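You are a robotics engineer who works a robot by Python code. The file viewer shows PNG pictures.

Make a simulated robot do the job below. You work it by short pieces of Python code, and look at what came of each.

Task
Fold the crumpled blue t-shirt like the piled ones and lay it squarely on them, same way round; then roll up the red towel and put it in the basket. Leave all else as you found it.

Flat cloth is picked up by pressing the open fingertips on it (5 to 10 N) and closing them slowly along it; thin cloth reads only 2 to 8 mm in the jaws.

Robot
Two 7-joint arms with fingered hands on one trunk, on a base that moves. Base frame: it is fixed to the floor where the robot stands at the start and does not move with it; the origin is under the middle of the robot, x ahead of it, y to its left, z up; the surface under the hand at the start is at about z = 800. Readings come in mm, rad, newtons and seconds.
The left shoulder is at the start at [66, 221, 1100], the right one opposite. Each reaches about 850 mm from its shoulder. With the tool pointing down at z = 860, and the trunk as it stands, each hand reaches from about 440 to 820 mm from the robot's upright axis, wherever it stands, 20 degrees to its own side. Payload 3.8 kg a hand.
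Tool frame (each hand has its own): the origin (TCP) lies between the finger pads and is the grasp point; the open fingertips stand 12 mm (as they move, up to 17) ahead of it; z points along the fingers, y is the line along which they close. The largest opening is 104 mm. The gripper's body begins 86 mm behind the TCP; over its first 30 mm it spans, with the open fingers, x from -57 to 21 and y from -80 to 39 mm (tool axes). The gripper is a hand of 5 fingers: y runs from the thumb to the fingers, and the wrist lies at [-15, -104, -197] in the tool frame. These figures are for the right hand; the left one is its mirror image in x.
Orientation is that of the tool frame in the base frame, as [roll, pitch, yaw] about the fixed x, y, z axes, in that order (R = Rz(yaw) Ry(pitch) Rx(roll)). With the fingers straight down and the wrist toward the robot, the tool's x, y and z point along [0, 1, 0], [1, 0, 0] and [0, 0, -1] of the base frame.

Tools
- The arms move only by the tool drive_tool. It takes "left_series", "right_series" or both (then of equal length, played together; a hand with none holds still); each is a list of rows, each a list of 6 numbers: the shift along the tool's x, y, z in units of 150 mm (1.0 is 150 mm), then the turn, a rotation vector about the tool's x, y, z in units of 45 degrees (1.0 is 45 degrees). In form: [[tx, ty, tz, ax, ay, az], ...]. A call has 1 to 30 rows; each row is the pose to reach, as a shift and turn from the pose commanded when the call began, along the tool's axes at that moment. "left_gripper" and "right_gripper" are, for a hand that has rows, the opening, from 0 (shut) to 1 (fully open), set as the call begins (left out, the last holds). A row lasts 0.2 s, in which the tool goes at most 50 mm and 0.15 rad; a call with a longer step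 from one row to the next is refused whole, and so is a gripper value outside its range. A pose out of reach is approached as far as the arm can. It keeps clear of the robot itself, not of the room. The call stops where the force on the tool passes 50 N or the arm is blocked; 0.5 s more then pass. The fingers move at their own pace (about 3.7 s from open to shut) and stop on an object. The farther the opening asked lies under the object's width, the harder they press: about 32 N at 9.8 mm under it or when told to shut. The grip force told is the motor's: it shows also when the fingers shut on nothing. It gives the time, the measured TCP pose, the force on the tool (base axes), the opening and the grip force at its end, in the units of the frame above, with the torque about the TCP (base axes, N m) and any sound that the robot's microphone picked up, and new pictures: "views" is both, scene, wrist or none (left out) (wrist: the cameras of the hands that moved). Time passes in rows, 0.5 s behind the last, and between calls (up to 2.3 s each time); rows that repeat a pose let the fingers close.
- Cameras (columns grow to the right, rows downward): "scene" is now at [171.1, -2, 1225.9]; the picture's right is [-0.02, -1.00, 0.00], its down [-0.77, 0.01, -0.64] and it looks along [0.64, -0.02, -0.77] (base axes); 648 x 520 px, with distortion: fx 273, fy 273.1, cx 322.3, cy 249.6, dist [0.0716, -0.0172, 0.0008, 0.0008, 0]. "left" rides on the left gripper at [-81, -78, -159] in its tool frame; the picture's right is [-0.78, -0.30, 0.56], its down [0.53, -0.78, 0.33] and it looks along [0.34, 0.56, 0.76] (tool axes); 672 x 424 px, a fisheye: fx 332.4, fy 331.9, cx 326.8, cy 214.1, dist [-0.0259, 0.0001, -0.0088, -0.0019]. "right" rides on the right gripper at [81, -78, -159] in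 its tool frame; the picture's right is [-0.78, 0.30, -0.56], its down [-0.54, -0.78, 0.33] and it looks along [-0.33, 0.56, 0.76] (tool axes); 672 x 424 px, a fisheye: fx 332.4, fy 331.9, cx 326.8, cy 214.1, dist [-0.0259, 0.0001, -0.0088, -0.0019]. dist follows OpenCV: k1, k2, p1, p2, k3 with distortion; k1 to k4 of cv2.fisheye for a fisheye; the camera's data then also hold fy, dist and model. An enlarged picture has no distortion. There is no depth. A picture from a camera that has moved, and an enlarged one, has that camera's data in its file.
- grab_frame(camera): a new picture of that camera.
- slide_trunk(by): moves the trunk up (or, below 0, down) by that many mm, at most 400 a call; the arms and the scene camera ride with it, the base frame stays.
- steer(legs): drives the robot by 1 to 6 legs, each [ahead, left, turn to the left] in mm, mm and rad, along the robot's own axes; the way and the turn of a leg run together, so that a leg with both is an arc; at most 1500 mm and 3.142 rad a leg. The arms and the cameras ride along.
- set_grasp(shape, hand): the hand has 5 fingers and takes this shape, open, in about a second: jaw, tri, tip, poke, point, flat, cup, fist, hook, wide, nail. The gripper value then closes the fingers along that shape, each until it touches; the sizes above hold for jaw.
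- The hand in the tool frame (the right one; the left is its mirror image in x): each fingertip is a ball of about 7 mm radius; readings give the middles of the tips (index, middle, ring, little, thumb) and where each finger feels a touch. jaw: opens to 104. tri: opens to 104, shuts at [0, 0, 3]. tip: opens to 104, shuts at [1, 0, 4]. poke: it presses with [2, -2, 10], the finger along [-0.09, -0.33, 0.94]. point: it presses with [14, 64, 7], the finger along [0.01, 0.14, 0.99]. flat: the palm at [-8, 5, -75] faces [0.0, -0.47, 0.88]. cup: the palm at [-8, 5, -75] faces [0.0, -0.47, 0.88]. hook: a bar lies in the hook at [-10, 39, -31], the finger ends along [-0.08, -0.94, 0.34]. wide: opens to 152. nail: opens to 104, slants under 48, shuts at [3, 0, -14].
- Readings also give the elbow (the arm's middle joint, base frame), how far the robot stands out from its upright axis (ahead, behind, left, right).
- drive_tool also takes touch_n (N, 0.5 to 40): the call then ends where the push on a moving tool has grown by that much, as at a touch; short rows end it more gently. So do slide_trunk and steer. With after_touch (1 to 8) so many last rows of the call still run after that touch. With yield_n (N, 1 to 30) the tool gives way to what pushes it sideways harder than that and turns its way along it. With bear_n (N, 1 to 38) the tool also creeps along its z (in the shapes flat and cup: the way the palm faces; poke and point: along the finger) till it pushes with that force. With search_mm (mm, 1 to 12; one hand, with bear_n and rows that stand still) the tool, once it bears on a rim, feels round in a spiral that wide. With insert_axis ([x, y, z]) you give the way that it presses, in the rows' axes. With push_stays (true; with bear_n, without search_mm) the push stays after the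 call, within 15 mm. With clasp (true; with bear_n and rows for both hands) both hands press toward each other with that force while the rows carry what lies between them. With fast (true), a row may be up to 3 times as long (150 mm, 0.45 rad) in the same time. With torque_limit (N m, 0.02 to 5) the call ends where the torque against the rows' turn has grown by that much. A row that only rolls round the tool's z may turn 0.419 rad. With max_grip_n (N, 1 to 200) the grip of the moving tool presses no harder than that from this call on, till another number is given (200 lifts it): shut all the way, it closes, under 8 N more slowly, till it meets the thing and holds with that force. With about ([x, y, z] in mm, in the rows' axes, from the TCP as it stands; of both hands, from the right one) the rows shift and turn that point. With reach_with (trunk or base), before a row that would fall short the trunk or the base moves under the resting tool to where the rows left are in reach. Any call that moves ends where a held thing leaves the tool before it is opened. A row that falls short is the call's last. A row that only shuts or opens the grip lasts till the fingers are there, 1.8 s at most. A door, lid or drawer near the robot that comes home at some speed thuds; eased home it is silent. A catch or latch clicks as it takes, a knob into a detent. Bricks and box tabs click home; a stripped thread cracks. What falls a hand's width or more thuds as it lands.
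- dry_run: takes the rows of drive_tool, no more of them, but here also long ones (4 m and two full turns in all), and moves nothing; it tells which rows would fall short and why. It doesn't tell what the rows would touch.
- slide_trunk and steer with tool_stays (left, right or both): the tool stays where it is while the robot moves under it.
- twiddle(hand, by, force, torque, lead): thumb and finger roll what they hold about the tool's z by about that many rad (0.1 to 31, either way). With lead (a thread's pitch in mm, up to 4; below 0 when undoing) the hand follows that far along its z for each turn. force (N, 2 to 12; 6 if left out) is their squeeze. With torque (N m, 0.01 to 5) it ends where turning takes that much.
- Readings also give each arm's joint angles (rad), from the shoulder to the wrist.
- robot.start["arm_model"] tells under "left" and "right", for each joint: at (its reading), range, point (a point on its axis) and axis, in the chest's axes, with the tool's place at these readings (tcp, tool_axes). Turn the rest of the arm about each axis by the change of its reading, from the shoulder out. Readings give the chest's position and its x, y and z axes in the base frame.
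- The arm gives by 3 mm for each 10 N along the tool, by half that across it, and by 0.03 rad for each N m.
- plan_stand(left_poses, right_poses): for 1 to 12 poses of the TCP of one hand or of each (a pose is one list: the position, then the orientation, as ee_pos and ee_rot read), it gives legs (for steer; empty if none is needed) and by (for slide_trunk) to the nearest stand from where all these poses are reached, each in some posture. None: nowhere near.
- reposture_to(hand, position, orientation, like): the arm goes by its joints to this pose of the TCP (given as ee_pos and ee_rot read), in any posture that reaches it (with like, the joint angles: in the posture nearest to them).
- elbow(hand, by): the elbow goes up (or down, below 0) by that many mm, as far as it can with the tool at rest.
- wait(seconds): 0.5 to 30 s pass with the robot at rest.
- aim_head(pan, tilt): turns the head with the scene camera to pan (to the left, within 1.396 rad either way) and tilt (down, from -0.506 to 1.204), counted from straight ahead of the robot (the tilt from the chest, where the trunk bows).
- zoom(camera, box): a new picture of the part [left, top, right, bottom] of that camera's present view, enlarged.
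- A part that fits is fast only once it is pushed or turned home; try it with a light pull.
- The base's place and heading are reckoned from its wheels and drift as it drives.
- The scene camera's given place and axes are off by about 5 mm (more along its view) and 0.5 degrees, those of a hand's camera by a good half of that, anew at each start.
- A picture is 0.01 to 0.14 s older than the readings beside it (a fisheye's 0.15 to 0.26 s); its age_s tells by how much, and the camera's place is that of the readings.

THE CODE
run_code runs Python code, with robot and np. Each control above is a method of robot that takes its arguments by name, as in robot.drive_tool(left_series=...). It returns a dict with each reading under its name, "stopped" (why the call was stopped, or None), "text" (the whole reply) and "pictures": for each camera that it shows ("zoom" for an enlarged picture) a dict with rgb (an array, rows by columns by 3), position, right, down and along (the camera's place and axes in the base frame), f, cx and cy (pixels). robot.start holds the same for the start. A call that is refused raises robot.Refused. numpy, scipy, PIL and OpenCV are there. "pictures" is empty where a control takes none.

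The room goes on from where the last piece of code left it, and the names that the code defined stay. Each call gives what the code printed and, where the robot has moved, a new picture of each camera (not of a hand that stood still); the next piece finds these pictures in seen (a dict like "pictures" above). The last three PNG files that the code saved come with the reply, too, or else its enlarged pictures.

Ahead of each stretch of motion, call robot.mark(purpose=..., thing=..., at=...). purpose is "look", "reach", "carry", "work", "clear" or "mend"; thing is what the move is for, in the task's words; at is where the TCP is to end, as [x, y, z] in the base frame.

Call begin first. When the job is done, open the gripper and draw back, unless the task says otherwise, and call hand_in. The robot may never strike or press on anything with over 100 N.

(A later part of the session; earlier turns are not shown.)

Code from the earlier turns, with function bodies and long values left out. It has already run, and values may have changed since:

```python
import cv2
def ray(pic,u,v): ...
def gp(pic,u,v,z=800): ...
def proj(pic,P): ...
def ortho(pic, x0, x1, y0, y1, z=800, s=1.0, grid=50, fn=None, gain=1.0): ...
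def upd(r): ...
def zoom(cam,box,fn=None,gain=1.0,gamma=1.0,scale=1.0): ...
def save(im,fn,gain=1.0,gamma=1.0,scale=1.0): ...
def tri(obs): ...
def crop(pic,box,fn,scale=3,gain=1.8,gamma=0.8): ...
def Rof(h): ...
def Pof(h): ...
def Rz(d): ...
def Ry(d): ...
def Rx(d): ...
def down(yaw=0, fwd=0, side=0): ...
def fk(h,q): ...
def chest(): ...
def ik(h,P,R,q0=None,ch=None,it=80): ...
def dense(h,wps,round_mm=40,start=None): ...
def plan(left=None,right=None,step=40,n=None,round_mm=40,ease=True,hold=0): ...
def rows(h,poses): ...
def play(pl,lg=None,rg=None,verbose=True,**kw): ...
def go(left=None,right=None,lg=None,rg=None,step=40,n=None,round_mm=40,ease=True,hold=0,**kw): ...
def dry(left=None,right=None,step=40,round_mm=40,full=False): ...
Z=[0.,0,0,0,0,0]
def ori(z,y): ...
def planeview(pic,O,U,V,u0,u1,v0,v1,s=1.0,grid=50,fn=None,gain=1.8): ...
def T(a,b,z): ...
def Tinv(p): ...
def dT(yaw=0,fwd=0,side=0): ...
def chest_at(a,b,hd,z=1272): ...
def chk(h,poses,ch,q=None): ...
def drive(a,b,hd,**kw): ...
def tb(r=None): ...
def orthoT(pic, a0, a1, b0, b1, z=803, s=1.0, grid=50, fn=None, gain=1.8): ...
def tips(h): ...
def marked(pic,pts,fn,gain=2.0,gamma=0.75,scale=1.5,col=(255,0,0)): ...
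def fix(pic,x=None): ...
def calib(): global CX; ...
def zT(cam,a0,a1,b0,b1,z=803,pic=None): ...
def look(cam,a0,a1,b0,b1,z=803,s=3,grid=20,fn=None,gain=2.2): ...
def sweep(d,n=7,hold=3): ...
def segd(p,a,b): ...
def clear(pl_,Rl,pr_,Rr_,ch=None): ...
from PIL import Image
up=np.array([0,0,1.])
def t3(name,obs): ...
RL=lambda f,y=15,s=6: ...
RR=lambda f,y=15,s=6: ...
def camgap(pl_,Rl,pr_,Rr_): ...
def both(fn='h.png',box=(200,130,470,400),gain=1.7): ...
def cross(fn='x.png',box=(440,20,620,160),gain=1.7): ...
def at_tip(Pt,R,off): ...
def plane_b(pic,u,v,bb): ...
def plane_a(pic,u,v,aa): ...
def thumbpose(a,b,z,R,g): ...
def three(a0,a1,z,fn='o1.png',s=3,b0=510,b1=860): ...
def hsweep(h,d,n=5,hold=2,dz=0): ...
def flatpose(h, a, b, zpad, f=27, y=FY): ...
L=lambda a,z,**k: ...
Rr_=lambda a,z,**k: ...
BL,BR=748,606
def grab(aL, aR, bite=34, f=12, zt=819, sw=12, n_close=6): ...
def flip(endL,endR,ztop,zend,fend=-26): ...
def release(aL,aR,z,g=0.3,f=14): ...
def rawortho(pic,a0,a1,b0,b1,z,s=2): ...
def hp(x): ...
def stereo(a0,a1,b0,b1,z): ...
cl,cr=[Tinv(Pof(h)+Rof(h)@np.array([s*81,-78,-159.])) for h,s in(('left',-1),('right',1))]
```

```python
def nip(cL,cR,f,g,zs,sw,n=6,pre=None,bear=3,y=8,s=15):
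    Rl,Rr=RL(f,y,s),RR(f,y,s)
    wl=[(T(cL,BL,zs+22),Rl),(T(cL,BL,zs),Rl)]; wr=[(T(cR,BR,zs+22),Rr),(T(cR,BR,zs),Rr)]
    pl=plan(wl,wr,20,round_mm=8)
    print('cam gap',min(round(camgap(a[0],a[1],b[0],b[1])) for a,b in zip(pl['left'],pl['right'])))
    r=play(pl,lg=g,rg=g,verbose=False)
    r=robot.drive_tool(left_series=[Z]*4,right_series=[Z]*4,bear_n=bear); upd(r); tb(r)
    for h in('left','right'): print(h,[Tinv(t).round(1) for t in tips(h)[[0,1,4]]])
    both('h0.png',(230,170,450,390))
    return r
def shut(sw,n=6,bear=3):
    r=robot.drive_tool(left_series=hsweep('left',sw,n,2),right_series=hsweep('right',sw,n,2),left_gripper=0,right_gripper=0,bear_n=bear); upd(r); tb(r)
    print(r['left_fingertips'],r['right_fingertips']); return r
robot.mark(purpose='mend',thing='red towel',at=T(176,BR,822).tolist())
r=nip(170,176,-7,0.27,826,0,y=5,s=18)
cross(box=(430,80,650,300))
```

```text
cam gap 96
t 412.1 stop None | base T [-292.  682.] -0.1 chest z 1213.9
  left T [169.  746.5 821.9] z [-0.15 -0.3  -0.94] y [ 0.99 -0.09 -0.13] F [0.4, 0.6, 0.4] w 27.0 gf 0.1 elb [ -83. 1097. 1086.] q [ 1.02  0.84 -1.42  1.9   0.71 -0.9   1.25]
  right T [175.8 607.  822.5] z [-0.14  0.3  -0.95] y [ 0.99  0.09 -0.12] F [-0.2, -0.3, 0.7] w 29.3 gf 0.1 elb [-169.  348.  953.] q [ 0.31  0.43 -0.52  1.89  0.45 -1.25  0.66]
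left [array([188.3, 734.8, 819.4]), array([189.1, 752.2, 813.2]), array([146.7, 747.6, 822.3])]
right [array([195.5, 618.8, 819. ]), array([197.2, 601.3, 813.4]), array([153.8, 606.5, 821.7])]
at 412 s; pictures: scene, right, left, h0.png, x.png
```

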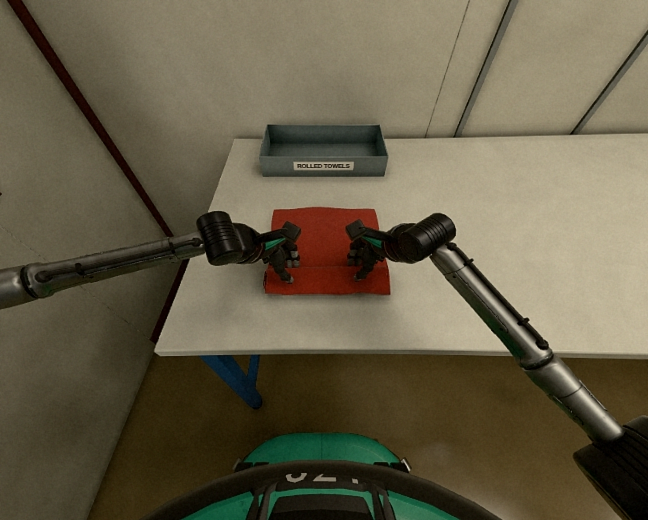

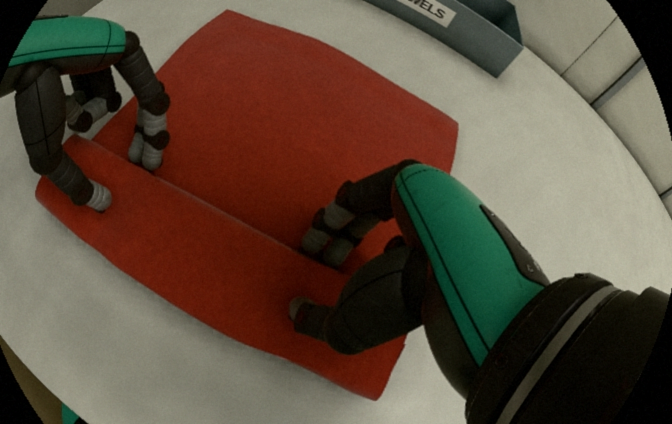

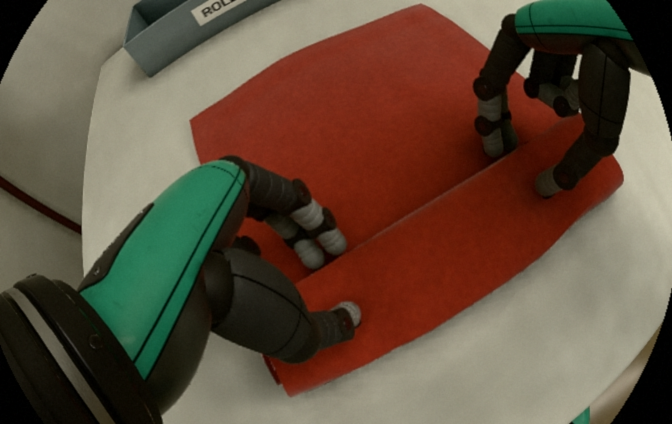

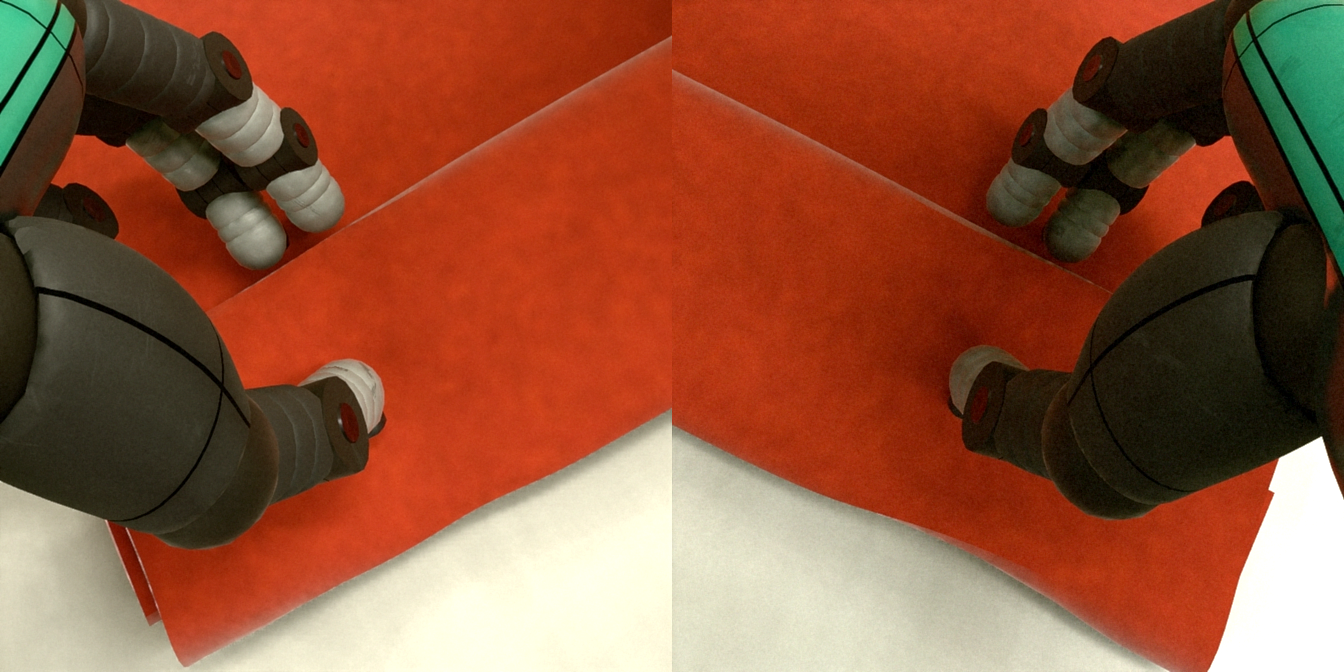

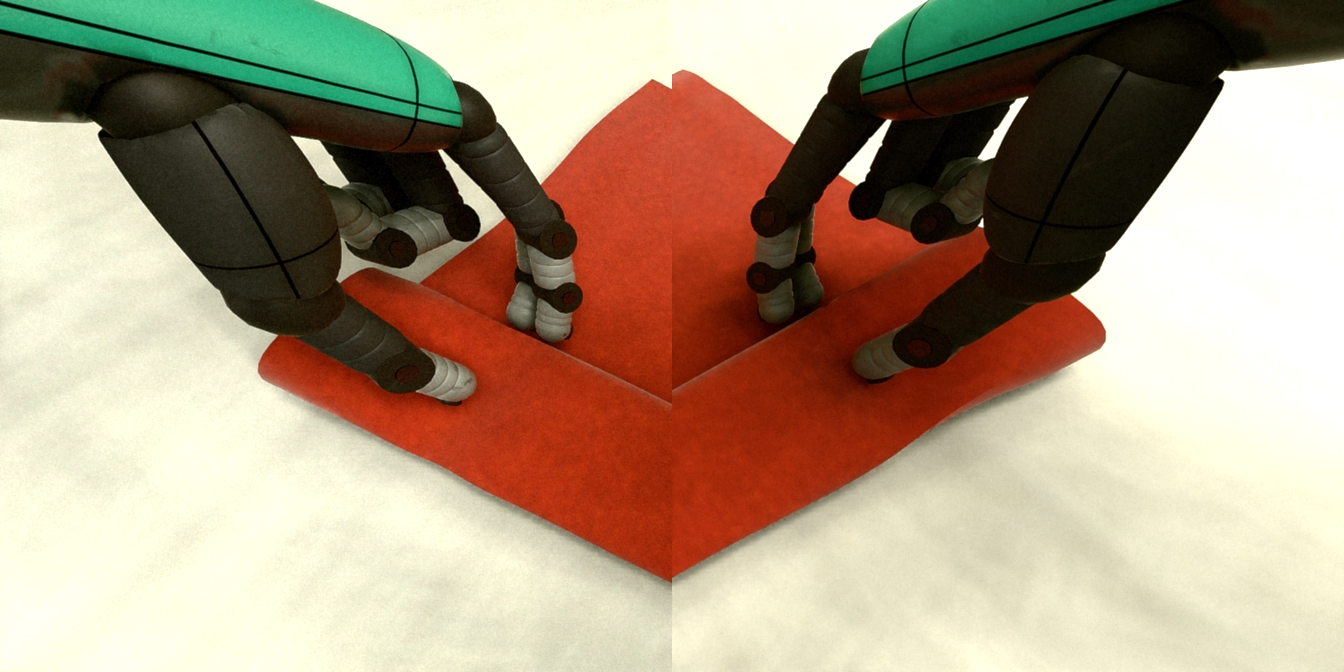

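```python
r=shut(-8,5,bear=2)
robot.mark(purpose='mend',thing='red towel',at=T(84,BR,832).tolist())
r=go(left=[(T(160,BL,838),RL(-3,6,17)),(T(150,BL,851),RL(4,7,16))],right=[(T(167,BR,838),RR(-3,6,17)),(T(158,BR,851),RR(4,7,16))],step=12,round_mm=6,verbose=False); tb(r)
cross('x0.png',box=(430,80,650,300))
c=zoom('scene',[240,210,410,330],'c0.png',gain=1.8,scale=1.6)
```

```text
t 414.0 stop None | base T [-292.  682.] -0.1 chest z 1213.7
  left T [160.7 746.5 822.1] z [-0.15 -0.3  -0.94] y [ 0.99 -0.09 -0.12] F [0.4, -0.7, 2.4] w 0.0 gf 31.8 elb [ -87. 1100. 1086.] q [ 1.    0.86 -1.42  1.93  0.69 -0.91  1.27]
  right T [167.3 607.3 822.8] z [-0.14  0.3  -0.94] y [ 0.99  0.09 -0.12] F [1.3, 0.4, 2.7] w 0.0 gf 31.9 elb [-175.  345.  952.] q [ 0.29  0.44 -0.52  1.92  0.45 -1.25  0.67]
[[-10.7, 4.7, 4.9], [8.6, 6.0, 4.7], [25.3, -6.4, -59.0], [35.7, -8.3, -65.4], [-0.6, -9.1, 4.6]] [[8.5, 2.1, 3.5], [-9.2, 4.3, 3.9], [-25.1, -6.6, -58.2], [-35.8, -7.6, -64.6], [-0.9, -10.1, 3.5]]
t 416.3 stop None | base T [-292.  682.] -0.1 chest z 1213.7
  left T [150.4 748.4 850.1] z [ 0.03 -0.28 -0.96] y [ 0.99 -0.12  0.07] F [0.2, -2.1, -0.3] w 0.0 gf 32.1 elb [-108. 1118. 1088.] q [ 0.94  0.94 -1.4   2.11  0.4  -0.92  1.38]
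  right T [158.1 606.4 849.8] z [ 0.03  0.28 -0.96] y [0.99 0.12 0.07] F [-0.2, 2.0, -0.8] w 0.0 gf 32.0 elb [-203.  328.  953.] q [ 0.18  0.51 -0.52  2.09  0.32 -1.14  0.69]
at 416 s; pictures: scene, right, left, x0.png, c0.png
```

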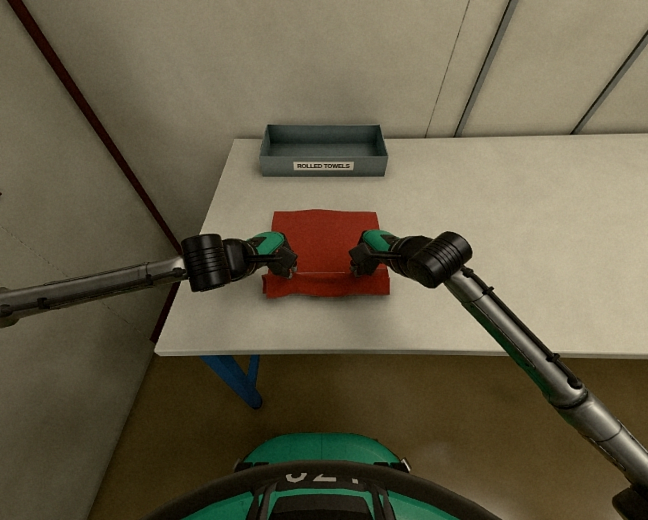

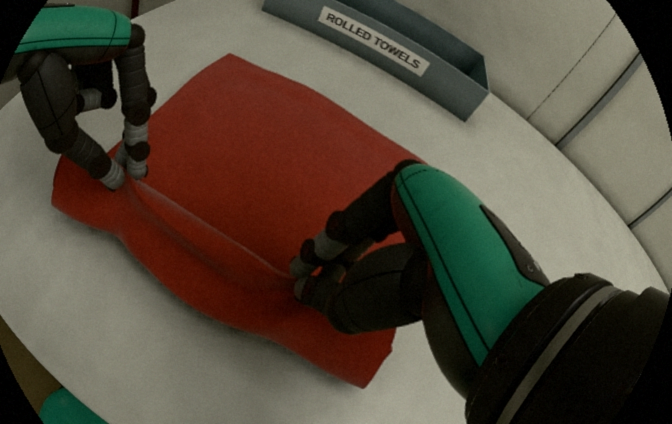

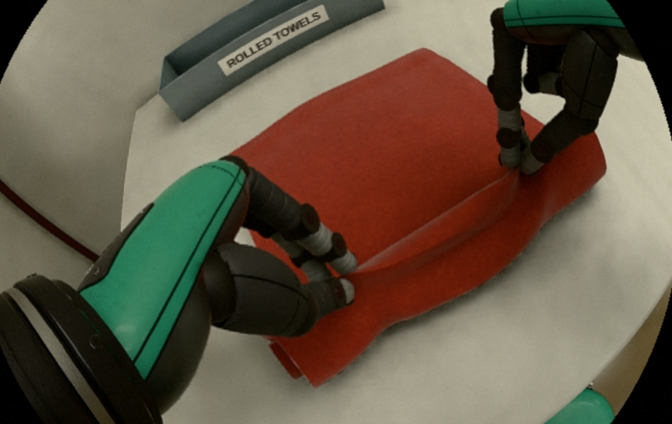

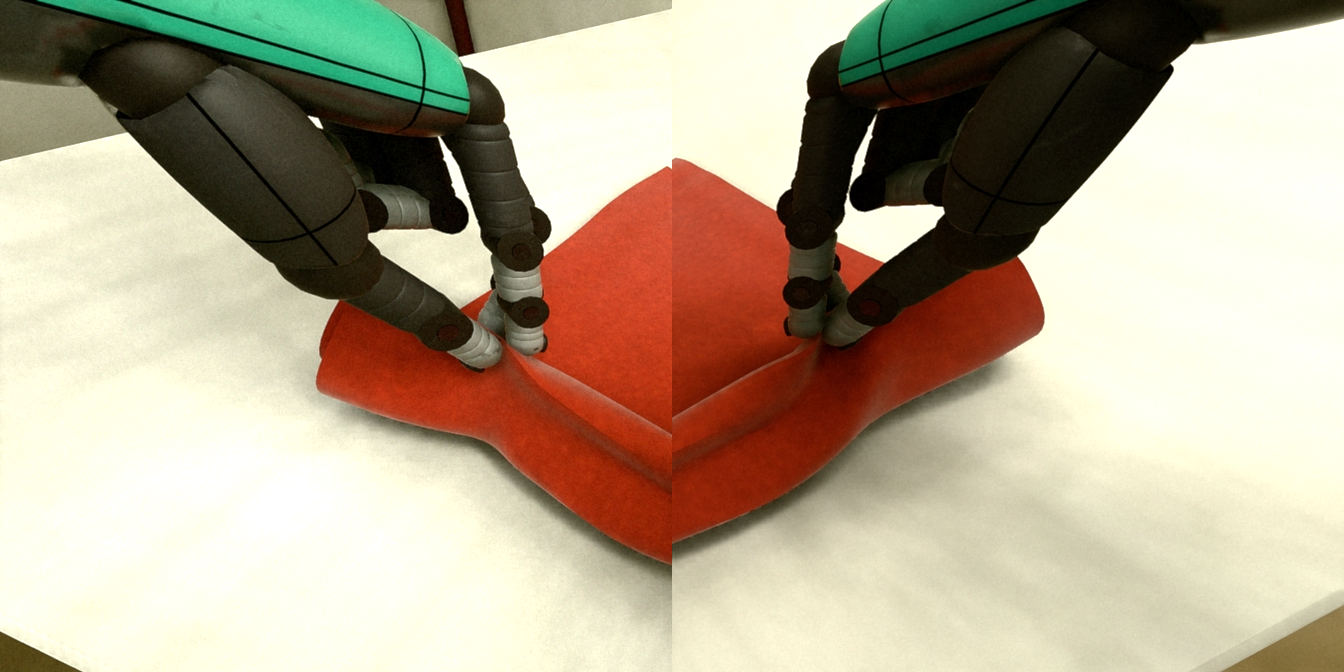

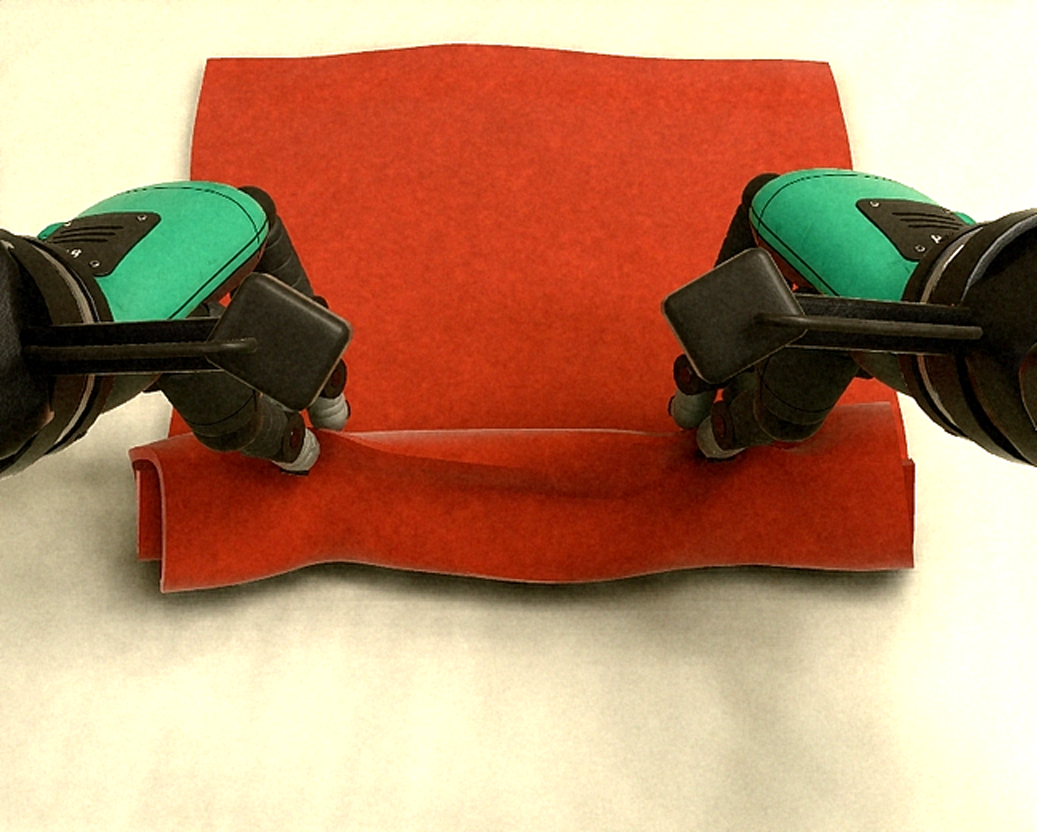

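```python
r=go(left=[(T(136,746.5,856),RL(8,8,15))],right=[(T(144,607.5,856),RR(8,8,15))],n=3,ease=False,verbose=False)
r=drive(-352,682,0)
r=go(left=[(T(70,746.5,845),RL(14,8,15)),(T(70,746.5,832),RL(16,8,15))],right=[(T(79,607.5,845),RR(14,8,15)),(T(79,607.5,832),RR(16,8,15))],step=10,round_mm=4,verbose=False); tb(r)
cross('x0.png',box=(430,60,650,280))
c=zoom('scene',[230,220,420,340],'c0.png',gain=1.8,scale=1.6)
both('h.png',(230,150,480,400))
```

```text
t 418.9 stop None | base T [-348.  683.] 0.3 chest z 1213.6
  left T [ 76.7 746.5 855.4] z [ 0.1  -0.28 -0.96] y [ 0.98 -0.14  0.14] F [-0.3, -0.8, -0.2] w 0.0 gf 32.7 elb [-181. 1124. 1085.] q [ 0.89  0.97 -1.4   2.19  0.25 -0.93  1.44]
  right T [ 84.  606.9 856.3] z [ 0.09  0.28 -0.96] y [0.98 0.14 0.14] F [-0.4, 0.6, -0.1] w 0.0 gf 32.2 elb [-282.  318.  954.] q [ 0.11  0.54 -0.52  2.17  0.26 -1.09  0.69]
t 420.9 stop None | base T [-347.  683.] 0.3 chest z 1213.8
  left T [ 69.1 746.1 832.9] z [ 0.22 -0.29 -0.93] y [ 0.95 -0.14  0.27] F [0.0, -0.7, 1.2] w 0.0 gf 32.3 elb [-200. 1124. 1066.] q [ 0.75  0.97 -1.4   2.17 -0.09 -0.86  1.57]
  right T [ 78.6 608.4 832.9] z [ 0.23  0.29 -0.93] y [0.95 0.14 0.27] F [0.1, 1.0, 0.3] w 0.0 gf 31.9 elb [-318.  317.  952.] q [-0.03  0.55 -0.52  2.15  0.07 -0.85  0.72]
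at 421 s; pictures: scene, right, left, x0.png, c0.png, h.png
```

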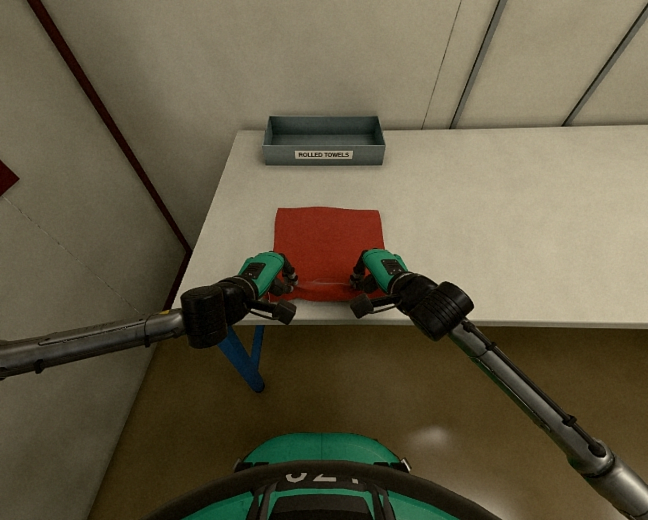

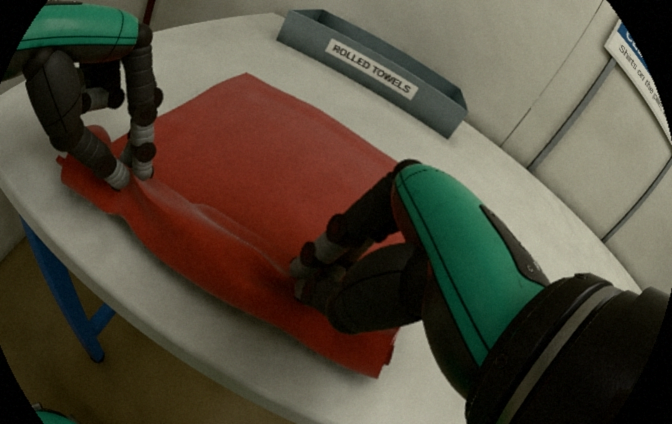

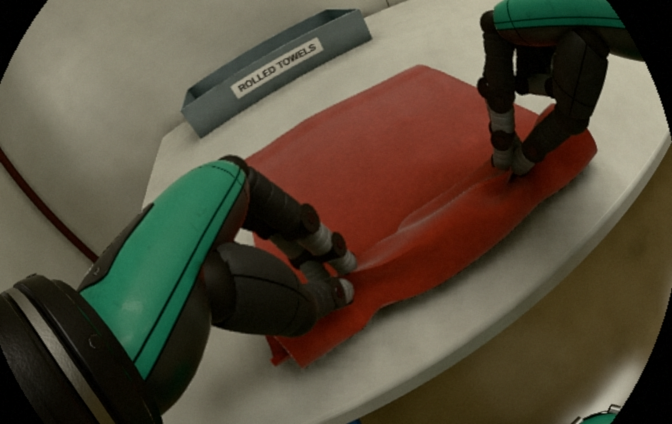

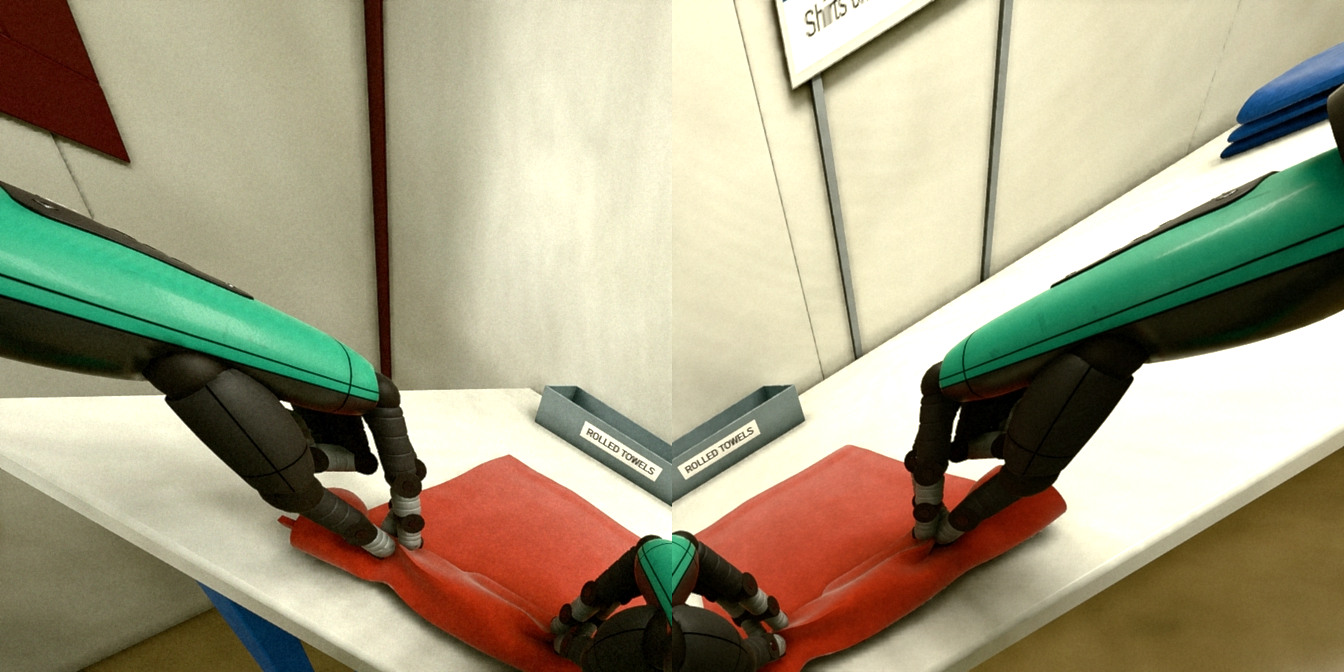

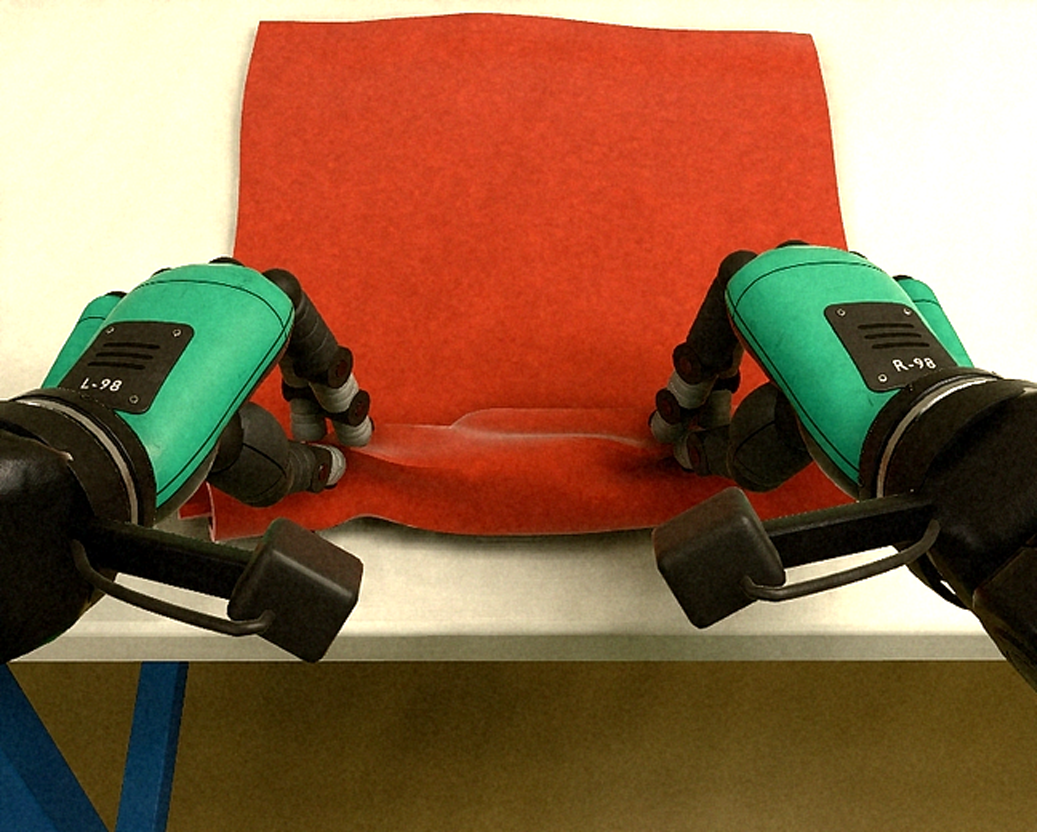

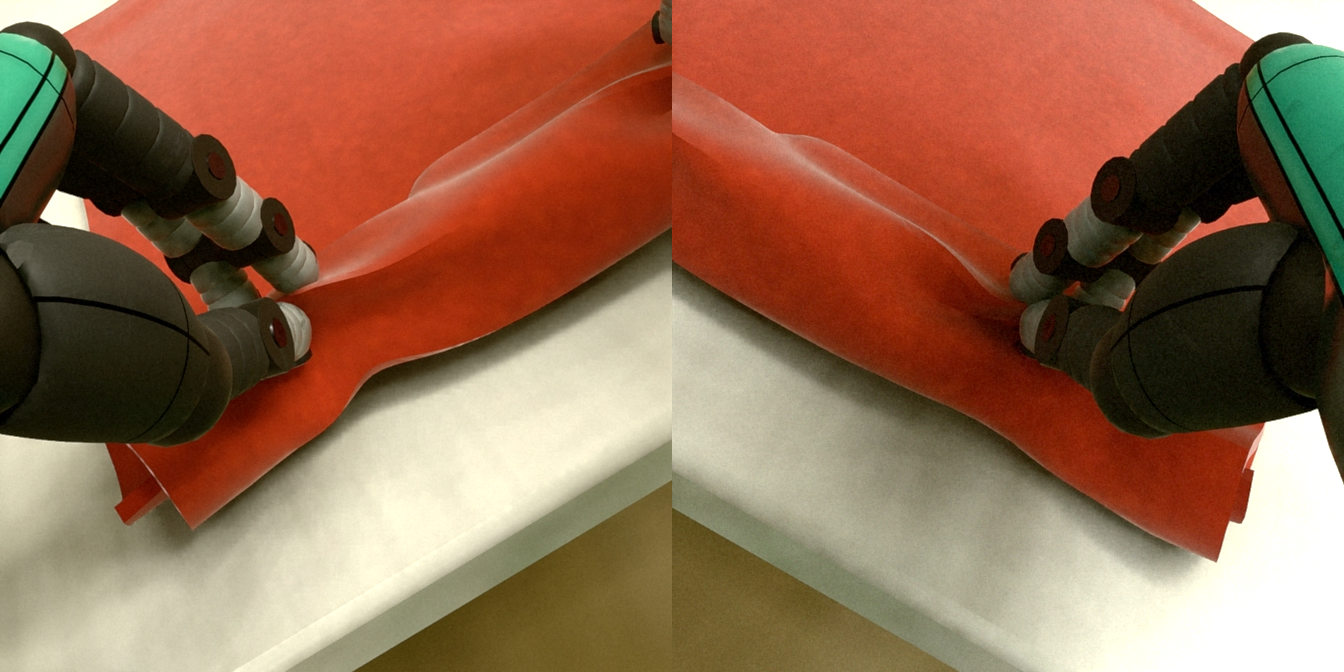

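```python
three(10,150,820)
p,o=look('scene',0,440,510,860,z=803,s=2.2,grid=20,gain=1.6,fn='o2.png')
a=zoom('left',[235,300,335,400]); b=zoom('right',[340,310,430,400]); c=zoom('right',[40,110,140,210]); d_=zoom('left',[520,90,620,190])
Image.fromarray(np.clip(np.vstack([np.hstack([a['rgb'],b['rgb']]),np.hstack([c['rgb'],d_['rgb']])])*2.0,0,255).astype(np.uint8)).save('x.png')
```

```text
at 421 s; pictures: o1.png, o2.png, x.png
```

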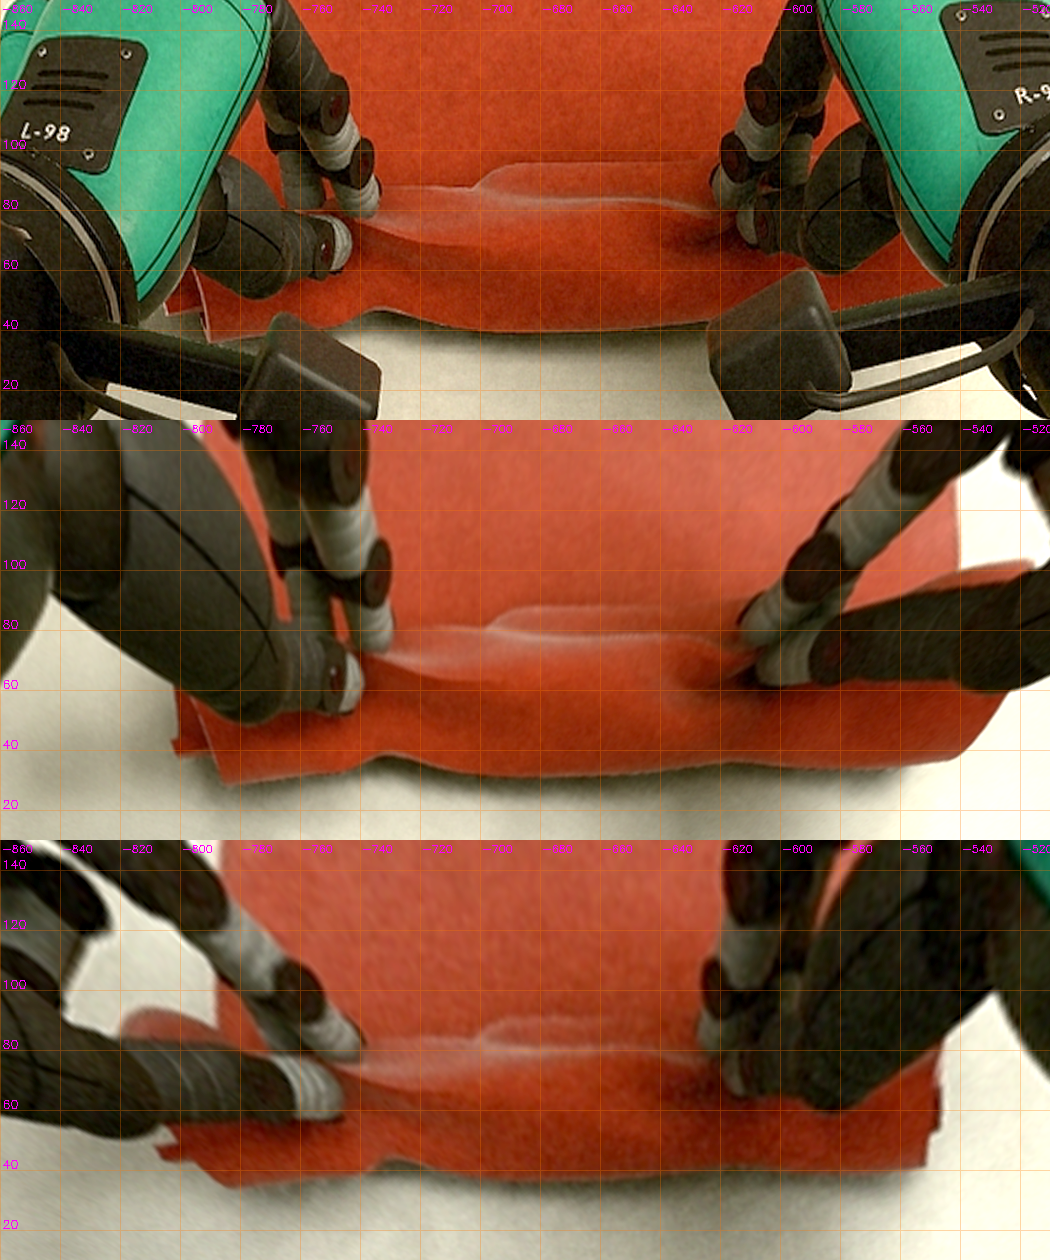

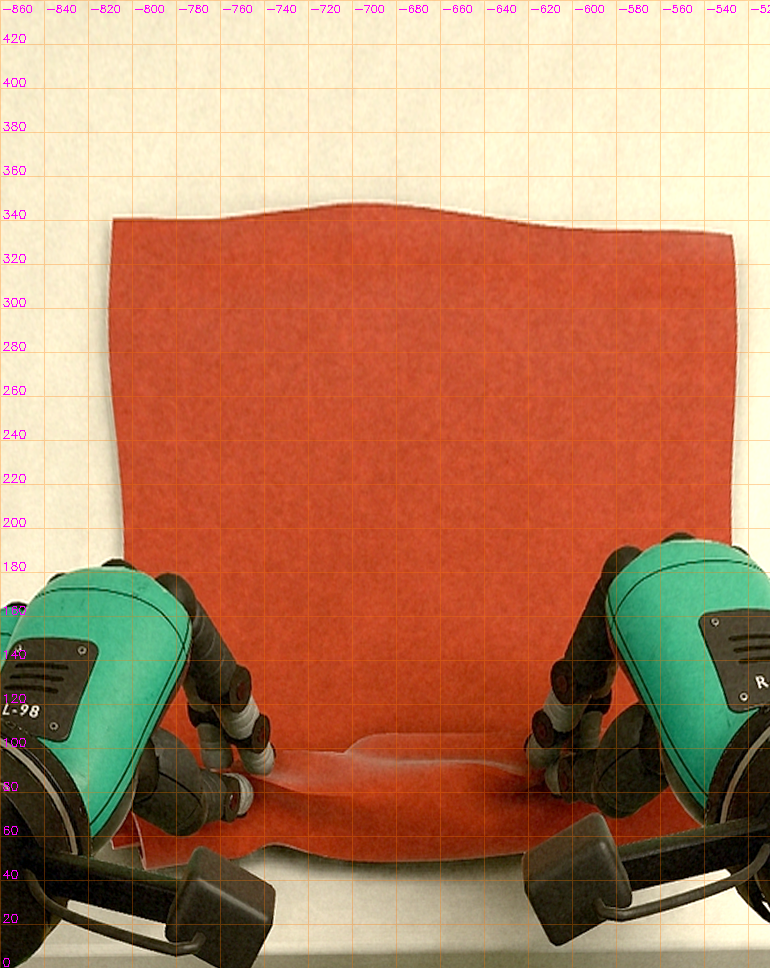

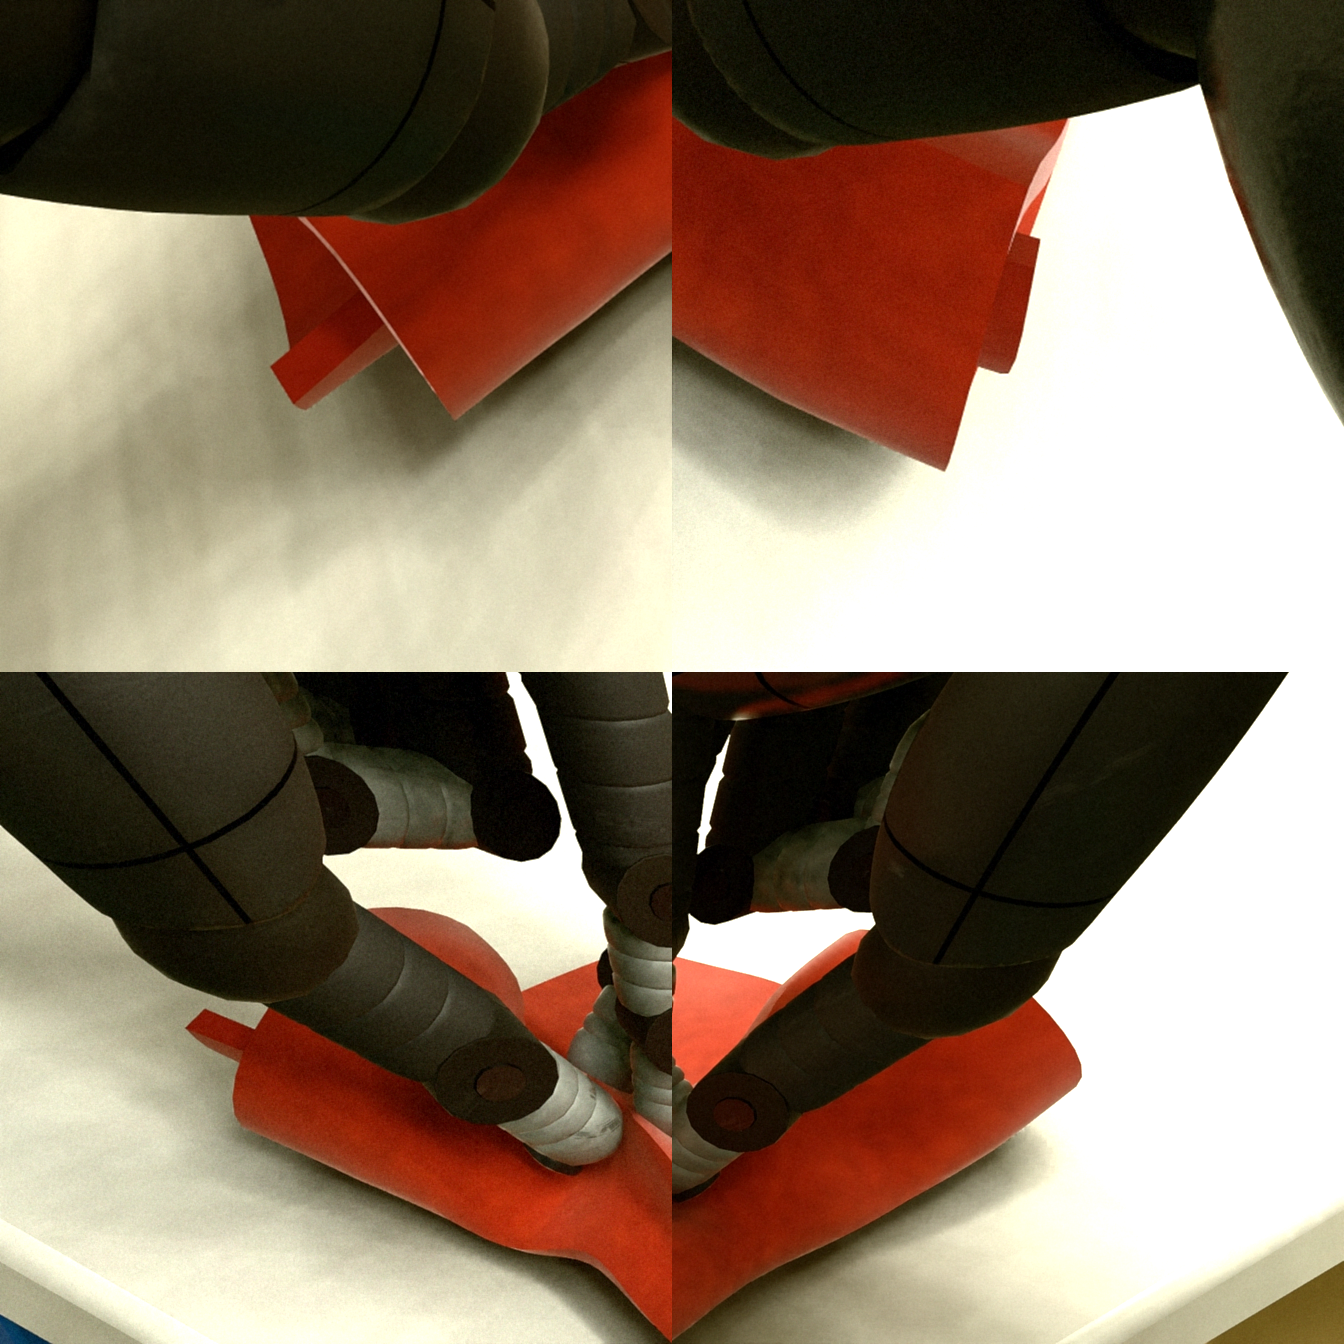

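```python
robot.mark(purpose='clear',thing='red towel',at=T(55,BR,868).tolist())
pl_,pr_=Pof('left'),Pof('right')
pl=plan([(pl_+up*22,None),(T(48,744,868),RL(14,8,16))],[(pr_+up*22,None),(T(54,604,868),RR(14,8,16))],14,round_mm=8)
for h,p in(('left',pl_),('right',pr_)): pl[h]=[(p+up*k,Rof(h)) for k in(0.5,1,2)]+pl[h]
r=play(pl,lg=0.3,rg=0.3,verbose=False); tb(r)
three(10,150,820)
print('flat',stereo(130,170,650,705,803))
for a0 in(42,52,62,72): print(a0,stereo(a0,a0+14,645,705,830))
c=zoom('scene',[230,220,420,340],'c0.png',gain=1.8,scale=1.6)
cross('x0.png',box=(430,80,650,300))
```

```text
t 423.7 stop None | base T [-347.  683.] 0.3 chest z 1213.8
  left T [ 48.  744.7 867.6] z [ 0.2  -0.31 -0.93] y [ 0.96 -0.13  0.25] F [0.1, -0.1, -0.3] w 32.3 gf 0.1 elb [-205. 1135. 1080.] q [ 0.77  1.03 -1.37  2.31  0.01 -0.94  1.54]
  right T [ 53.5 603.3 866.9] z [ 0.2   0.31 -0.93] y [0.96 0.13 0.25] F [-0.3, 0.0, -0.4] w 31.2 gf 0.1 elb [-328.  303.  960.] q [-0.07  0.6  -0.47  2.31  0.13 -0.96  0.74]
flat (0.92, 2.0, 6.0)
42 (0.89, 4.0, -0.5)
52 (0.72, 3.5, 0.0)
62 (0.66, 4.0, -8.0)
72 (0.9, 3.5, -8.0)
at 424 s; pictures: scene, right, left, o1.png, c0.png, x0.png
```

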